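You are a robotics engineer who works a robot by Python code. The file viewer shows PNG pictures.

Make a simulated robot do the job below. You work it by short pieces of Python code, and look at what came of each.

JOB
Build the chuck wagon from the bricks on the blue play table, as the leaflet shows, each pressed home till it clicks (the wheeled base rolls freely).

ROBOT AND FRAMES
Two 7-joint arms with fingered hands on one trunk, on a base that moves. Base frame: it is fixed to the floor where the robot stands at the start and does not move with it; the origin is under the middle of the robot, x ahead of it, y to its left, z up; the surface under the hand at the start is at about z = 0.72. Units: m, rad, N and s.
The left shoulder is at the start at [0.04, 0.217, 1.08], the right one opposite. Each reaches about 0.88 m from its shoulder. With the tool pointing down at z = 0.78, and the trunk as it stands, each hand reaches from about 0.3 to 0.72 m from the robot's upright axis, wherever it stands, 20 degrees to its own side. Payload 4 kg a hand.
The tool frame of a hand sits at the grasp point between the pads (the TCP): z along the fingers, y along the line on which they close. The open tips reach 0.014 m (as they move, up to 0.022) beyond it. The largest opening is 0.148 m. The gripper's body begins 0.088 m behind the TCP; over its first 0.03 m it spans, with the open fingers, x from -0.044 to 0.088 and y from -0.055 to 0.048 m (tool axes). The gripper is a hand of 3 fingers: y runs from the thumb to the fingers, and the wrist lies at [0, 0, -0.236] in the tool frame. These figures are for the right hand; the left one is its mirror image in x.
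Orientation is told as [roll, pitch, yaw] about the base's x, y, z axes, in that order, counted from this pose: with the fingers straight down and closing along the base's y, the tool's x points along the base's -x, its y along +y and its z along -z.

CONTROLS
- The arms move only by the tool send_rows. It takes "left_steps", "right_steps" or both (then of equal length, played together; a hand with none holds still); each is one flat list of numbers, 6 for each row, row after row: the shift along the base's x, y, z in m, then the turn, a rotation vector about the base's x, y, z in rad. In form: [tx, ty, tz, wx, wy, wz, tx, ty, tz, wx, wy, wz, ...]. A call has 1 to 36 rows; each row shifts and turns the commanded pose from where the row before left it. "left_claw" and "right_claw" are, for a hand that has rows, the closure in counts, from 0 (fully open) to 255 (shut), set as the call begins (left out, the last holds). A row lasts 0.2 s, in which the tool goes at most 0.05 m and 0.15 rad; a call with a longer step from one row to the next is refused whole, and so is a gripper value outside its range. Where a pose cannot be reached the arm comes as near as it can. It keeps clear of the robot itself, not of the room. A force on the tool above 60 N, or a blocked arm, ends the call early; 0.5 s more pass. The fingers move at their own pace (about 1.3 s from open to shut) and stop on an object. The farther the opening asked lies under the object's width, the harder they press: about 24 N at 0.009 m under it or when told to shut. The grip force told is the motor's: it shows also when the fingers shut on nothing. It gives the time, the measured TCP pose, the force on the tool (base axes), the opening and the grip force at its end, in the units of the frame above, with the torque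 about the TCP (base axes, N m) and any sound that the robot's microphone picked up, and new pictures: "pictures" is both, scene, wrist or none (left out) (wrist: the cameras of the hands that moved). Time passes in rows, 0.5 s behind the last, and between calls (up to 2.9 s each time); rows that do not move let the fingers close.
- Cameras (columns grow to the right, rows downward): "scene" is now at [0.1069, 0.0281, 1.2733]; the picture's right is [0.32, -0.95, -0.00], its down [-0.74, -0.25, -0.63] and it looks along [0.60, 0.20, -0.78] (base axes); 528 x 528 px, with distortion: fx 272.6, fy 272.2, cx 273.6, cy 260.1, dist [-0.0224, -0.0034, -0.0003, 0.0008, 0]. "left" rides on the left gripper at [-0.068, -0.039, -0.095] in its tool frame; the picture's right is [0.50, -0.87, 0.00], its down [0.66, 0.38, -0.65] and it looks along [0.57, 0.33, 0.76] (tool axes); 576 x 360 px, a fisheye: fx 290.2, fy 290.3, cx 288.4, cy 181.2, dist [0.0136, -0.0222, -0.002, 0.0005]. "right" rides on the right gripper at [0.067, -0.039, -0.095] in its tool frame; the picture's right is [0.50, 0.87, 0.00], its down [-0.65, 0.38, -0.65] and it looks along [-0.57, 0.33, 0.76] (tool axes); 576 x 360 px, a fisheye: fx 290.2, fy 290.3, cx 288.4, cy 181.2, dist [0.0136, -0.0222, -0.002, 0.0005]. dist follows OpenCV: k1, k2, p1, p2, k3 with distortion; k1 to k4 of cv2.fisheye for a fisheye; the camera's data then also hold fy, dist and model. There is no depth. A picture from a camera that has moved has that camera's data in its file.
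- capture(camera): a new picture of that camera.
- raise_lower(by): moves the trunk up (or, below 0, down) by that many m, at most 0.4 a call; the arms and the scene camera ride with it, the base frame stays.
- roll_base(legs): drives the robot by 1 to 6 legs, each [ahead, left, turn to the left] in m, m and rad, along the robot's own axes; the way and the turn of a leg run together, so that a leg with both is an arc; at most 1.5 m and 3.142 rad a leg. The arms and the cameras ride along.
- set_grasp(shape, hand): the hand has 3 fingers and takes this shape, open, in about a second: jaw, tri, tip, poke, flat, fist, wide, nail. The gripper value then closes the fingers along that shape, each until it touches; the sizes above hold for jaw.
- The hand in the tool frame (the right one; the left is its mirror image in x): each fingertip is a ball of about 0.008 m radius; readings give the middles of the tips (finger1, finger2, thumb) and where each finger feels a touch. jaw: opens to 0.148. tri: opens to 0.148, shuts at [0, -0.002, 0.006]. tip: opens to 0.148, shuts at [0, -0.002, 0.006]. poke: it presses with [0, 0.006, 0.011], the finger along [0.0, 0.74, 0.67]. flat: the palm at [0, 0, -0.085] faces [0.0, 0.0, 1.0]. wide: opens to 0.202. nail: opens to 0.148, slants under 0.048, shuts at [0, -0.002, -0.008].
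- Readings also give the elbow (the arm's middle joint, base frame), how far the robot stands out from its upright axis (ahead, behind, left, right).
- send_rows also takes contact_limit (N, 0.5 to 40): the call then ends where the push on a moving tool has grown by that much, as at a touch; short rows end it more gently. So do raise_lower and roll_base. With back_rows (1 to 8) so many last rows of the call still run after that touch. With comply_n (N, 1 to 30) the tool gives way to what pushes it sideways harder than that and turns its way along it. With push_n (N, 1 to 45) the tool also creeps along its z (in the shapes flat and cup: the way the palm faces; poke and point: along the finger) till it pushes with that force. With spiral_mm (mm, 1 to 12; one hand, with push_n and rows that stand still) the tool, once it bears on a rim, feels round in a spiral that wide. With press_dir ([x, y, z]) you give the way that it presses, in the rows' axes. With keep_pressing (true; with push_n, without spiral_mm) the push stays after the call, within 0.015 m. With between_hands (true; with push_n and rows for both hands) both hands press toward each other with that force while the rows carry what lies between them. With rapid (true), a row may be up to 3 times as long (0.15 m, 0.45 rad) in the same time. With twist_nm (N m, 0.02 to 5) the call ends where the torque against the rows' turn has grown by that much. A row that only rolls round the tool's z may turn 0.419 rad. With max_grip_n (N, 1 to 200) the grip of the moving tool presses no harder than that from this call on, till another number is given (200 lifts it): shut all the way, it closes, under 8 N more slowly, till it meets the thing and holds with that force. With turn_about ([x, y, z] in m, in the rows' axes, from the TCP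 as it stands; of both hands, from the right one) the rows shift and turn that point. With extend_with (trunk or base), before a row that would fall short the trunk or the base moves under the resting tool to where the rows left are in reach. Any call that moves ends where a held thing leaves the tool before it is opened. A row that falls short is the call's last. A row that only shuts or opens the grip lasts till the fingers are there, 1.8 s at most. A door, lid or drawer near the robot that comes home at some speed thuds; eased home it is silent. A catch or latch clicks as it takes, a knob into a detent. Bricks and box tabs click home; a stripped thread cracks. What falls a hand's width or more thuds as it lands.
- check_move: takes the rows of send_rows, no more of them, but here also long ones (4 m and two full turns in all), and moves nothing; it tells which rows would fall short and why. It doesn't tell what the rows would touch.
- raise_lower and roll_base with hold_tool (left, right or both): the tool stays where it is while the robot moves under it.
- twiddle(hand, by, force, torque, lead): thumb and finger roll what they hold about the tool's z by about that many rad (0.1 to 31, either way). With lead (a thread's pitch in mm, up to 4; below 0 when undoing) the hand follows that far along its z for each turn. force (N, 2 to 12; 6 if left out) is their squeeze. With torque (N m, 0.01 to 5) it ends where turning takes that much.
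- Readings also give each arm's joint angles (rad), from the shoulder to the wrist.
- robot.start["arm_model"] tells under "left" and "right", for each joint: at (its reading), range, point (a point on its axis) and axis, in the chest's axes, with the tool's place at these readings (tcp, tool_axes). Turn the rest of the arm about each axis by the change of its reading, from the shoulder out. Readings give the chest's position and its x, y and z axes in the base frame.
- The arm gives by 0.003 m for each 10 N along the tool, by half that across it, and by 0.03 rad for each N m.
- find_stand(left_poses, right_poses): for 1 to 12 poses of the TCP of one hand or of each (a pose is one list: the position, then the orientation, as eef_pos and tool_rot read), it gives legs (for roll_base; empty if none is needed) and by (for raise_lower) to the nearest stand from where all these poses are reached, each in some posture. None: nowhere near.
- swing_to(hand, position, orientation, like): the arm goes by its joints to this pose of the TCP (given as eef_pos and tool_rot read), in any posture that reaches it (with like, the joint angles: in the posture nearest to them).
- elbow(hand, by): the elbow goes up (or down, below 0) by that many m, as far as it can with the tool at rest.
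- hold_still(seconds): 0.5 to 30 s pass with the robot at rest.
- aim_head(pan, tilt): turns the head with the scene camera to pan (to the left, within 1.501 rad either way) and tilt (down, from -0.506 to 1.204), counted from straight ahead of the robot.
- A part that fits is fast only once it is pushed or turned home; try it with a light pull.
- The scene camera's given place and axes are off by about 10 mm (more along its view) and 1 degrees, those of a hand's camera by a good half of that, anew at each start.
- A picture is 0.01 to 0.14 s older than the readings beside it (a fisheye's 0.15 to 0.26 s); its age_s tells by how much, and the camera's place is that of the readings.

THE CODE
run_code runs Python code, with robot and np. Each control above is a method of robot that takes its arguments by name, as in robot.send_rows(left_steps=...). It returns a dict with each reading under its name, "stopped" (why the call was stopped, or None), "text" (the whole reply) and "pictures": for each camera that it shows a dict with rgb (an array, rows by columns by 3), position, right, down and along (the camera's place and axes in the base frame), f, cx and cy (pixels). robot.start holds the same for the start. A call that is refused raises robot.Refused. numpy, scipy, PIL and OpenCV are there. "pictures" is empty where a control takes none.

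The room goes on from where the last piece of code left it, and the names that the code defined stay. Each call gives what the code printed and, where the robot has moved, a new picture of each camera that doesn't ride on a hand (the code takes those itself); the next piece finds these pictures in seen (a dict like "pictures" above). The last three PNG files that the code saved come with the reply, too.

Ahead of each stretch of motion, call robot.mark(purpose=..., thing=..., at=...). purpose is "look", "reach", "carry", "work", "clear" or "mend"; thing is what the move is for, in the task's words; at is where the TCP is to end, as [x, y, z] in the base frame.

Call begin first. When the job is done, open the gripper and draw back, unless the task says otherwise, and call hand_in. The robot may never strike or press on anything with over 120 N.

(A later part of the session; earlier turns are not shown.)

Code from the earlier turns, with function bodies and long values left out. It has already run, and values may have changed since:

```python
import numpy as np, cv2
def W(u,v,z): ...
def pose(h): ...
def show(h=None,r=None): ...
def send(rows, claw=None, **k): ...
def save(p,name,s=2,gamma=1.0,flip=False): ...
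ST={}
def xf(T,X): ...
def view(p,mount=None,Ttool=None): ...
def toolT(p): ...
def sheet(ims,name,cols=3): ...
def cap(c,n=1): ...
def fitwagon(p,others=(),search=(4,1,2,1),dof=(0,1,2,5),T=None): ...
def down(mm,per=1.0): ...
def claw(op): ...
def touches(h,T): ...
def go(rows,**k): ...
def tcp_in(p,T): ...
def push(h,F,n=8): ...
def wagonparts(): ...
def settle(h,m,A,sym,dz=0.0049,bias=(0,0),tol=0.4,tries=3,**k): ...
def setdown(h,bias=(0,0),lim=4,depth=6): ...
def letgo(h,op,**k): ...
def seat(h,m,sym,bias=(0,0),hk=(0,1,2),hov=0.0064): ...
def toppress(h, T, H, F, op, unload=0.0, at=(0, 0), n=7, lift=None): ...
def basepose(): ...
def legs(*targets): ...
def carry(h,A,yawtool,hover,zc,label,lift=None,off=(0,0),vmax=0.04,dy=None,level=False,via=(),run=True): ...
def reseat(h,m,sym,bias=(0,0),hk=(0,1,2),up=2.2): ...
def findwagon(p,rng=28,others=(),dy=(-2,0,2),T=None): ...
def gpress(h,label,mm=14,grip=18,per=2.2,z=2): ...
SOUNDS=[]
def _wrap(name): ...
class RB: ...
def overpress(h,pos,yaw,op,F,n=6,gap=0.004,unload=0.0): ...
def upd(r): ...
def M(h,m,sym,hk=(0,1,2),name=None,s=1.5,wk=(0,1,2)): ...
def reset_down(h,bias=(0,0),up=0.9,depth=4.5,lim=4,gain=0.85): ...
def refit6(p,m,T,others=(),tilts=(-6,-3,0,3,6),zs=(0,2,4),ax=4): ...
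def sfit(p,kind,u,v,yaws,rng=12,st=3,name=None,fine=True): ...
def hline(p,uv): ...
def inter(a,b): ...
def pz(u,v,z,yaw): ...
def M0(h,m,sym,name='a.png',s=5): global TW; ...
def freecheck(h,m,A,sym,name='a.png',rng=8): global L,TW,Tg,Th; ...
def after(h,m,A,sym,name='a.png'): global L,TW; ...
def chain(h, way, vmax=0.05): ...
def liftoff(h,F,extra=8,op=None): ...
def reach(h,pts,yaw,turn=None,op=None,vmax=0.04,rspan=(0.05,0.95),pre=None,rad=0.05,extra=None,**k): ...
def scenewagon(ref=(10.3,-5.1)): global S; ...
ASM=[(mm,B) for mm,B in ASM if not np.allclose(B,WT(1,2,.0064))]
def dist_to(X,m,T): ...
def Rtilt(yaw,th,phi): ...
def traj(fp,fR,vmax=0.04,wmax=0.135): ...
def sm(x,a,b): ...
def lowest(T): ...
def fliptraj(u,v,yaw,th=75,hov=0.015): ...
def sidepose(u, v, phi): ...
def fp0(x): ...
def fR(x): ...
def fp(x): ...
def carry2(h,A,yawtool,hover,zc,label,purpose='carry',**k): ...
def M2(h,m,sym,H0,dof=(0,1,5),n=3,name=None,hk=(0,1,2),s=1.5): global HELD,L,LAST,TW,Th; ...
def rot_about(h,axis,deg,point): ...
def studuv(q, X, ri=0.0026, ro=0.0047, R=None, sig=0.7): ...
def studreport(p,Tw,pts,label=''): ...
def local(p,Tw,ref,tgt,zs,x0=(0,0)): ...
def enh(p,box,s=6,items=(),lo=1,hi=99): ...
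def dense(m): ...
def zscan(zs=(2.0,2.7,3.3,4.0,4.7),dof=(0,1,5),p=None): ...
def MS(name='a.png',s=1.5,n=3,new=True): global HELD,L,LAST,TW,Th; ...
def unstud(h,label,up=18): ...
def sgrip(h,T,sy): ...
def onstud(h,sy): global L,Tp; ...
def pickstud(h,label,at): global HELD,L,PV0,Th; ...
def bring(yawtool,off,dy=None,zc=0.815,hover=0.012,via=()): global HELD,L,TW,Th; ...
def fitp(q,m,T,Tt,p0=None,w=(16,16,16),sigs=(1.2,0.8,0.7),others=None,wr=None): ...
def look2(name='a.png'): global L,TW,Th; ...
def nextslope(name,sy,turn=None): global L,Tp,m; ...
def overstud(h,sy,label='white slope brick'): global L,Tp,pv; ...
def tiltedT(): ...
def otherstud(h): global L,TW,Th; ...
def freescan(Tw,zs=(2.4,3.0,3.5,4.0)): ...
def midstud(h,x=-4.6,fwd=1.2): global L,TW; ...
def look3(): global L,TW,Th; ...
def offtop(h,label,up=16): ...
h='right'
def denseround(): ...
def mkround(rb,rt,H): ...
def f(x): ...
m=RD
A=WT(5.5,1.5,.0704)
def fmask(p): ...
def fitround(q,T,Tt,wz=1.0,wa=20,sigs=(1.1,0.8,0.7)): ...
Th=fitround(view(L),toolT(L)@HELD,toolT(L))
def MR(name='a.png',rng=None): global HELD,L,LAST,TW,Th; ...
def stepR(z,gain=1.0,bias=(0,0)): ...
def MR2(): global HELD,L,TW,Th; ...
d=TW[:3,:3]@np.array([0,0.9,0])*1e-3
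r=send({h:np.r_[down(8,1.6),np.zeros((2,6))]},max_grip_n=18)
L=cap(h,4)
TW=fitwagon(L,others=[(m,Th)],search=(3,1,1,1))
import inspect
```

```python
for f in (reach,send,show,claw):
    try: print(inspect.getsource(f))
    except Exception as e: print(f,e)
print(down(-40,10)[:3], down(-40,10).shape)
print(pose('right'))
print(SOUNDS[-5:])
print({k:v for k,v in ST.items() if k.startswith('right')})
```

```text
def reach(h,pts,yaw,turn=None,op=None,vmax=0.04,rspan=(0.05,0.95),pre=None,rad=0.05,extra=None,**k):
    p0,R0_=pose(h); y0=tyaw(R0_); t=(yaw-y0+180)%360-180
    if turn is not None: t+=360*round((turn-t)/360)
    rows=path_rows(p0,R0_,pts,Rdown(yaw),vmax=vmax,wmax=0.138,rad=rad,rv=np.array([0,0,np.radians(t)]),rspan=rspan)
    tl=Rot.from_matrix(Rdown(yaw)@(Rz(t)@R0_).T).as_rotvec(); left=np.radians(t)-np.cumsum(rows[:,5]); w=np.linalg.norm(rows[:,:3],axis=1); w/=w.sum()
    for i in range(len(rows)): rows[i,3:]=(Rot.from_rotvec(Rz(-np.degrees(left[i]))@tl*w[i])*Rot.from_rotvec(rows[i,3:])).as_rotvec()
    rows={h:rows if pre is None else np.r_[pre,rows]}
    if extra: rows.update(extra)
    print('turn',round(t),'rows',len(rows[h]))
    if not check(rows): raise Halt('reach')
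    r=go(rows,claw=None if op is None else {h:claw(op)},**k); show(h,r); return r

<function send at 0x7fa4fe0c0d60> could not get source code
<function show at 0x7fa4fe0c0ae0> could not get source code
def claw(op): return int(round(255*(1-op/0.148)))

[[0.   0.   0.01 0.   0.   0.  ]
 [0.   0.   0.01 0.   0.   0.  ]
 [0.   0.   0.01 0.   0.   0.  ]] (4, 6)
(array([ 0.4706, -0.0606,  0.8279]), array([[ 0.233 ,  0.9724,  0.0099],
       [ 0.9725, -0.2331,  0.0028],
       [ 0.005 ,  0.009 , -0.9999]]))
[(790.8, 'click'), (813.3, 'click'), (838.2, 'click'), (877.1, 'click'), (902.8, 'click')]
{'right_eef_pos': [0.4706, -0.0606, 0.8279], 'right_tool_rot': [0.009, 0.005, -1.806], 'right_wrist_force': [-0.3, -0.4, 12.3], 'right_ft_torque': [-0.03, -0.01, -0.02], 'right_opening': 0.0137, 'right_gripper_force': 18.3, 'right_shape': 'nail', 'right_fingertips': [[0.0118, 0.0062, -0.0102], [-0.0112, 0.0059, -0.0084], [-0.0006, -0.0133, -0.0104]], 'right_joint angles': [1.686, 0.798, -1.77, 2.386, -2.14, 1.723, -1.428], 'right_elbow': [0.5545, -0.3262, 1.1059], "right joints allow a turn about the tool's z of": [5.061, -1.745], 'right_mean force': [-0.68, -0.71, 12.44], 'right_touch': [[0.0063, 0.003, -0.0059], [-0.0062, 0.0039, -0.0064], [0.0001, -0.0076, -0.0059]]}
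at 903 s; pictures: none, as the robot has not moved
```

```python
h='right'
p0,_=pose(h)
robot.mark(purpose='clear',thing='yellow round brick',at=[float(x) for x in W(0.56,-0.33,0.90)])
r=send({h:np.zeros((4,6))},push_n=2); show(h,r)
r=letgo(h,0.032)
print(ST['right_fingertips'],ST['right_touch'],SOUNDS[-3:])
```

```text
right uvz [ 0.4402 -0.1778  0.8283] rpy [   0.29    0.06 -118.08] F [-0.6, -1.0, 0.5] T [0.01, 0.0, 0.01] open 0.0132 grip 18.0 j [1.688, 0.798, -1.768, 2.386, -2.136, 1.724, -1.428]
    tips [[0.0127, 0.0046, -0.0104], [-0.0112, 0.0059, -0.0084], [0.0003, -0.0138, -0.0091]] {'right_touch': [[0.0071, 0.0026, -0.006], [-0.007, 0.0035, -0.0059], [0.0004, -0.0091, -0.0069]]}
t 903.8 stopped None
right uvz [ 0.4389 -0.1773  0.8272] rpy [   0.29    0.06 -118.08] F [0.9, -0.1, -0.4] T [0.02, 0.01, 0.02] open 0.0309 grip 0.1 j [1.686, 0.798, -1.77, 2.386, -2.138, 1.724, -1.428]
    tips [[0.0215, 0.0117, -0.0076], [-0.0218, 0.0114, -0.0077], [-0.0001, -0.0233, -0.0083]] {}
t 905.1 stopped None
Traceback (most recent call last):
  File "code355", line 6, in <module>
    print(ST['right_fingertips'],ST['right_touch'],SOUNDS[-3:])
                                 ~~^^^^^^^^^^^^^^^
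KeyError: 'right_touch'
at 905 s; pictures: scene
```

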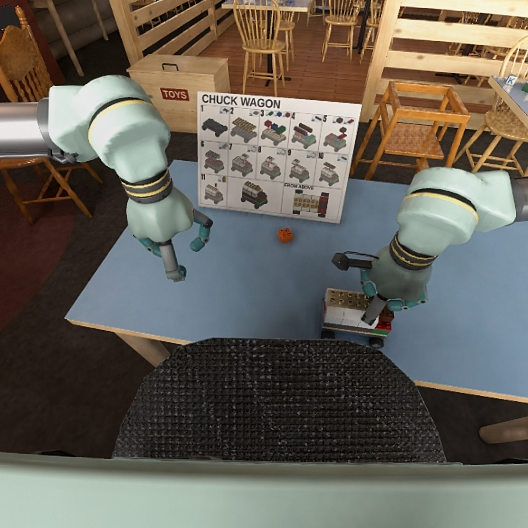

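```python
print(SOUNDS[-3:])
L=cap('right')
from PIL import Image
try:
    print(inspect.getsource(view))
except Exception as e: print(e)
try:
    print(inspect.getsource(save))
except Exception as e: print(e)
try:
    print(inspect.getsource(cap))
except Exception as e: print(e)
print(type(L))
P=L if isinstance(L,dict) else None
if P is not None and 'rgb' in P:
    Image.fromarray(np.asarray(P['rgb']).astype('uint8')).resize((1152,720),Image.LANCZOS).save('rel.png')
```

```text
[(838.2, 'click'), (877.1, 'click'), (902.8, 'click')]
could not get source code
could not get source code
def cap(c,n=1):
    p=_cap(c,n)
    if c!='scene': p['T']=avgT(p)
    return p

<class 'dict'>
at 905 s; pictures: rel.png
```

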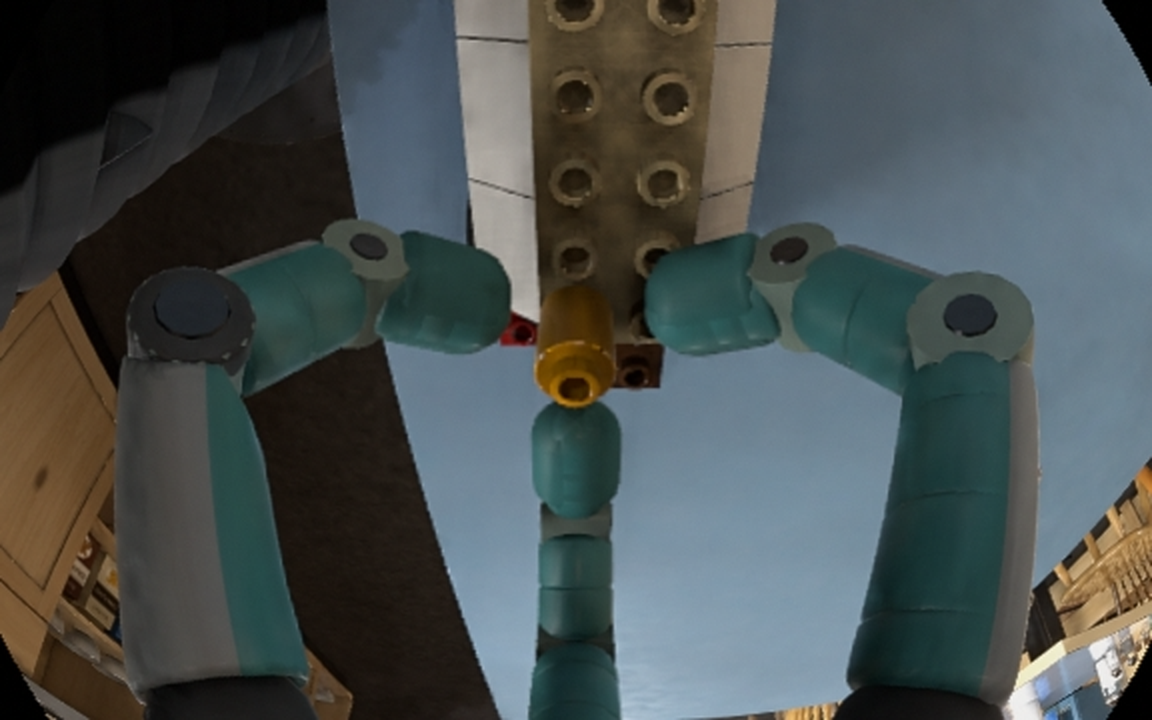

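```python
n0=len(SOUNDS)
r=go({h:down(-40,10)}); show(h,r)
L1=cap('right')
Image.fromarray(np.asarray(L1['rgb']).astype('uint8')).resize((1152,720),Image.LANCZOS).save('rel2.png')
p0,_=pose(h)
r=reach('right',[p0+np.array([0,0,0.02]),W(0.56,-0.33,0.90)],242,op=0.07)
print(SOUNDS[n0:])
LL=cap('left')
Image.fromarray(np.asarray(LL['rgb']).astype('uint8')).resize((1152,720),Image.LANCZOS).save('left_end.png')
```

```text
right uvz [ 0.4386 -0.1773  0.8667] rpy [   0.29    0.06 -118.08] F [0.5, 0.6, 0.4] T [0.02, 0.01, -0.01] open 0.031 grip 0.1 j [1.772, 0.803, -1.714, 2.384, -2.033, 1.777, -1.468]
    tips [[0.0215, 0.0117, -0.0076], [-0.0218, 0.0114, -0.0077], [-0.0001, -0.0233, -0.0083]] {}
t 906.5 stopped None
turn 0 rows 7
{'right': 'every row is in reach'}
right uvz [ 0.5597 -0.3309  0.8997] rpy [  -0.11    0.34 -117.56] F [-0.5, -0.2, -0.5] T [0.0, 0.05, 0.01] open 0.0701 grip 0.1 j [1.944, 1.11, -1.869, 1.925, -2.0, 1.873, -2.3]
    tips [[0.0368, 0.022, 0.0049], [-0.0372, 0.0219, 0.0048], [-0.0008, -0.0433, 0.0059]] {}
t 908.5 stopped None
[]
at 908 s; pictures: scene, rel2.png, left_end.png
```

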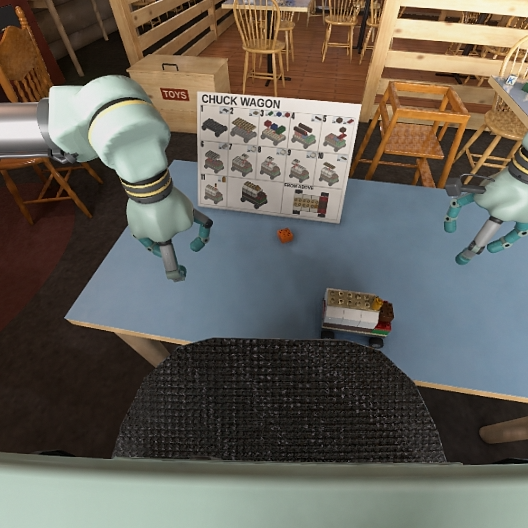

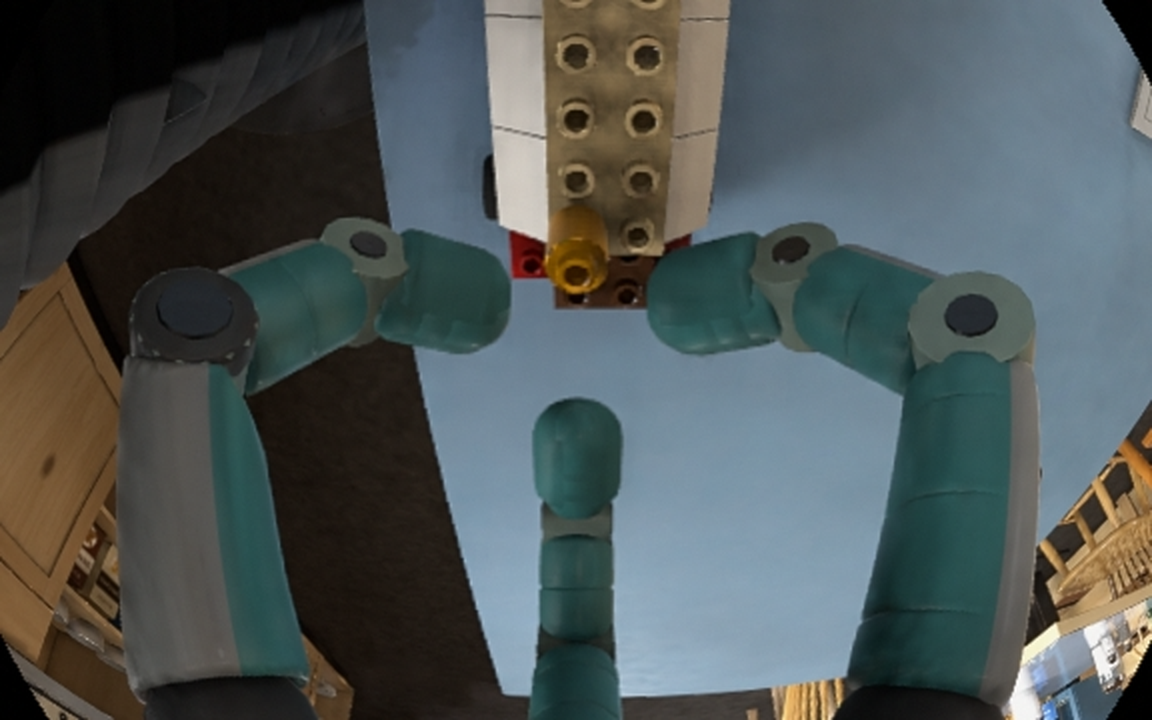

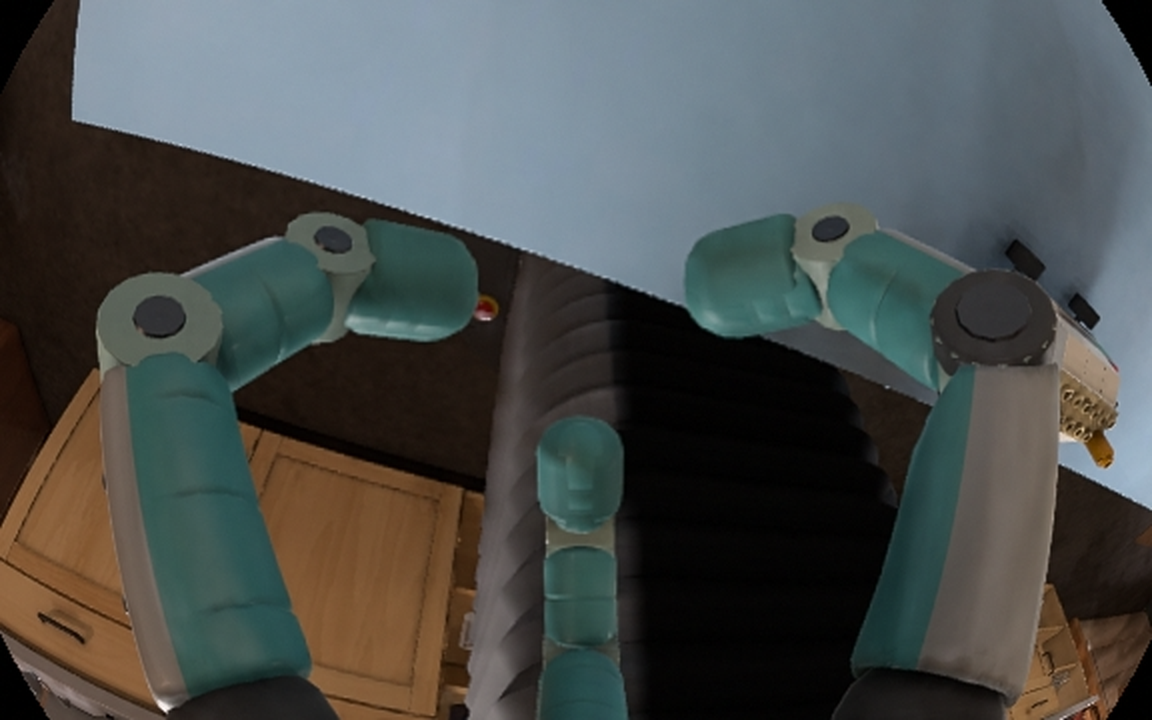

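```python
ims=[np.asarray(robot.capture(camera='scene')['pictures']['scene']['rgb']).astype(float) for _ in range(8)]
S=np.mean(ims,0)
def zz(im,box,s,g=1.0):
    a=im[box[1]:box[3],box[0]:box[2]]
    a=255*(np.clip(a/255,0,1)**g)
    return Image.fromarray(a.astype('uint8')).resize(((box[2]-box[0])*s,(box[3]-box[1])*s),Image.LANCZOS)
zz(S,(305,272,410,362),10,0.7).save('wag_end.png')
zz(S,(190,85,370,230),7,1.0).save('leaf_end.png')
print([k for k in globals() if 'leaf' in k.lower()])
import os
print(sorted([f for f in os.listdir('.') if f.endswith('.png')])[:200])
```

```text
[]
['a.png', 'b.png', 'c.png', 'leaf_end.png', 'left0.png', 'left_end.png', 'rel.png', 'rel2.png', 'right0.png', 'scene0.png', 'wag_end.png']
at 908 s; pictures: wag_end.png, leaf_end.png
```

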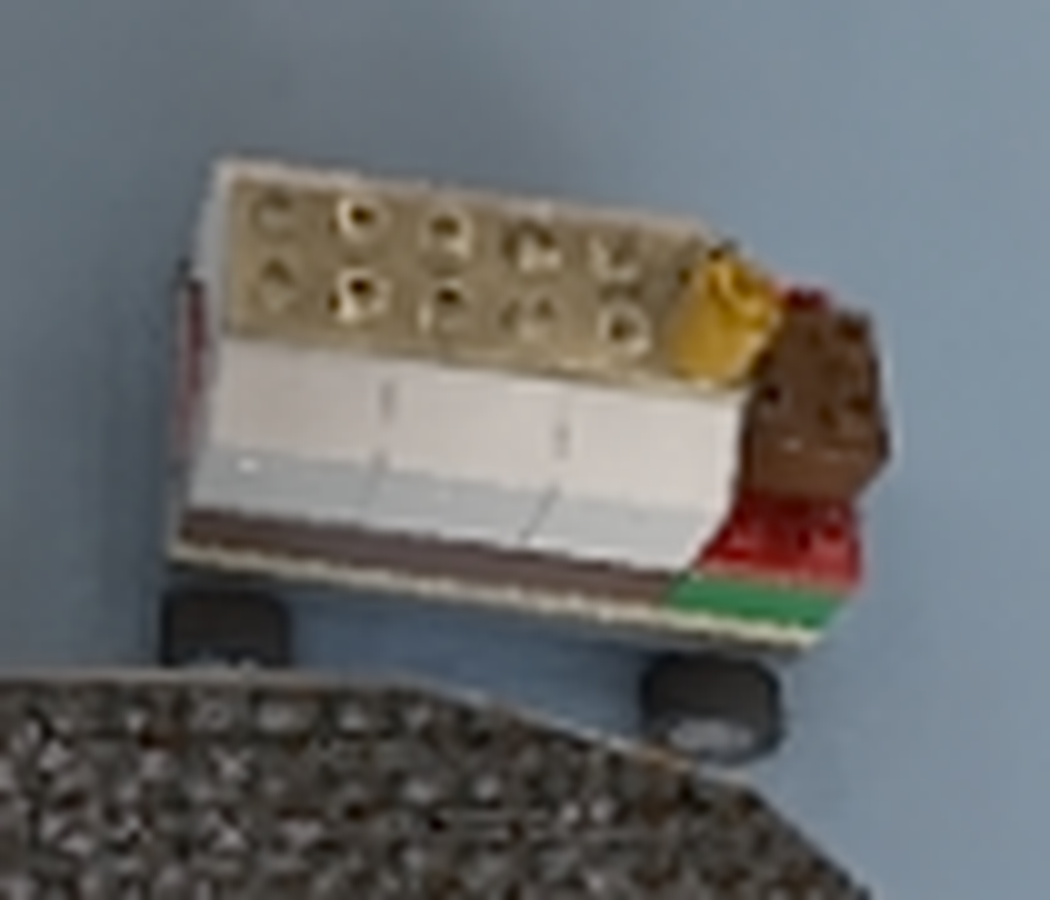

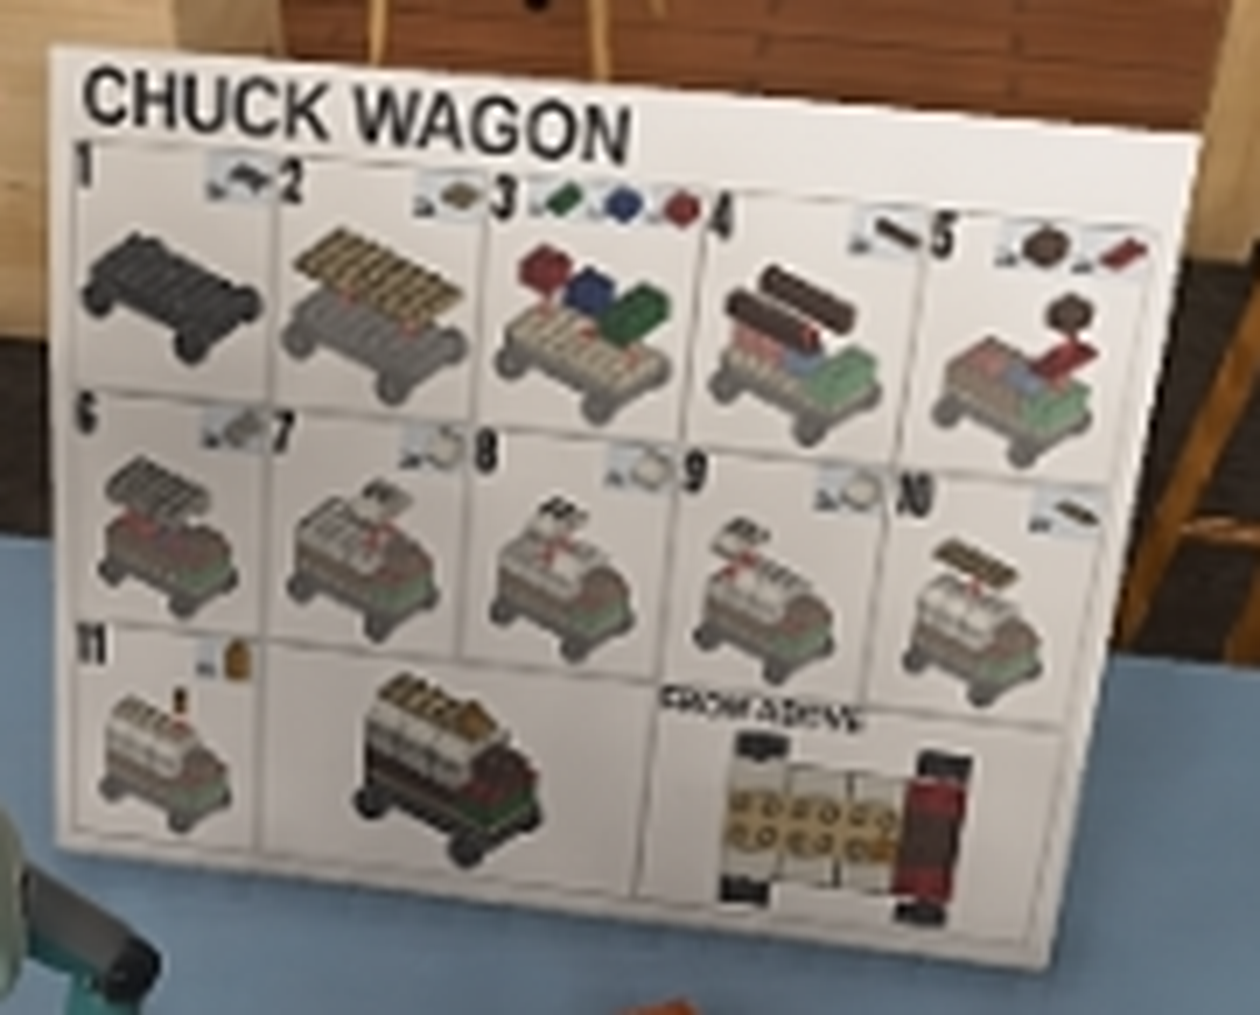

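```python
print(SOUNDS)
print(len(ASM))
for hh in ('left','right'): print(hh,ST[hh+'_eef_pos'],ST[hh+'_opening'],ST[hh+'_wrist_force'])
```

```text
[(370.9, 'click'), (447.2, 'click'), (465.8, 'click'), (470.1, 'pop'), (587.3, 'click'), (605.9, 'click'), (665.4, 'click'), (703.2, 'click'), (742.4, 'click'), (766.5, 'click'), (790.8, 'click'), (813.3, 'click'), (838.2, 'click'), (877.1, 'click'), (902.8, 'click')]
20
left [0.3708, 0.2847, 0.8911] 0.0474 [0.2, 0.1, -1.0]
right [0.625, -0.1791, 0.8997] 0.0701 [-0.5, -0.2, -0.5]
at 908 s; pictures: none, as the robot has not moved
```

Request:
hand_in()

```text
Handed in.
```

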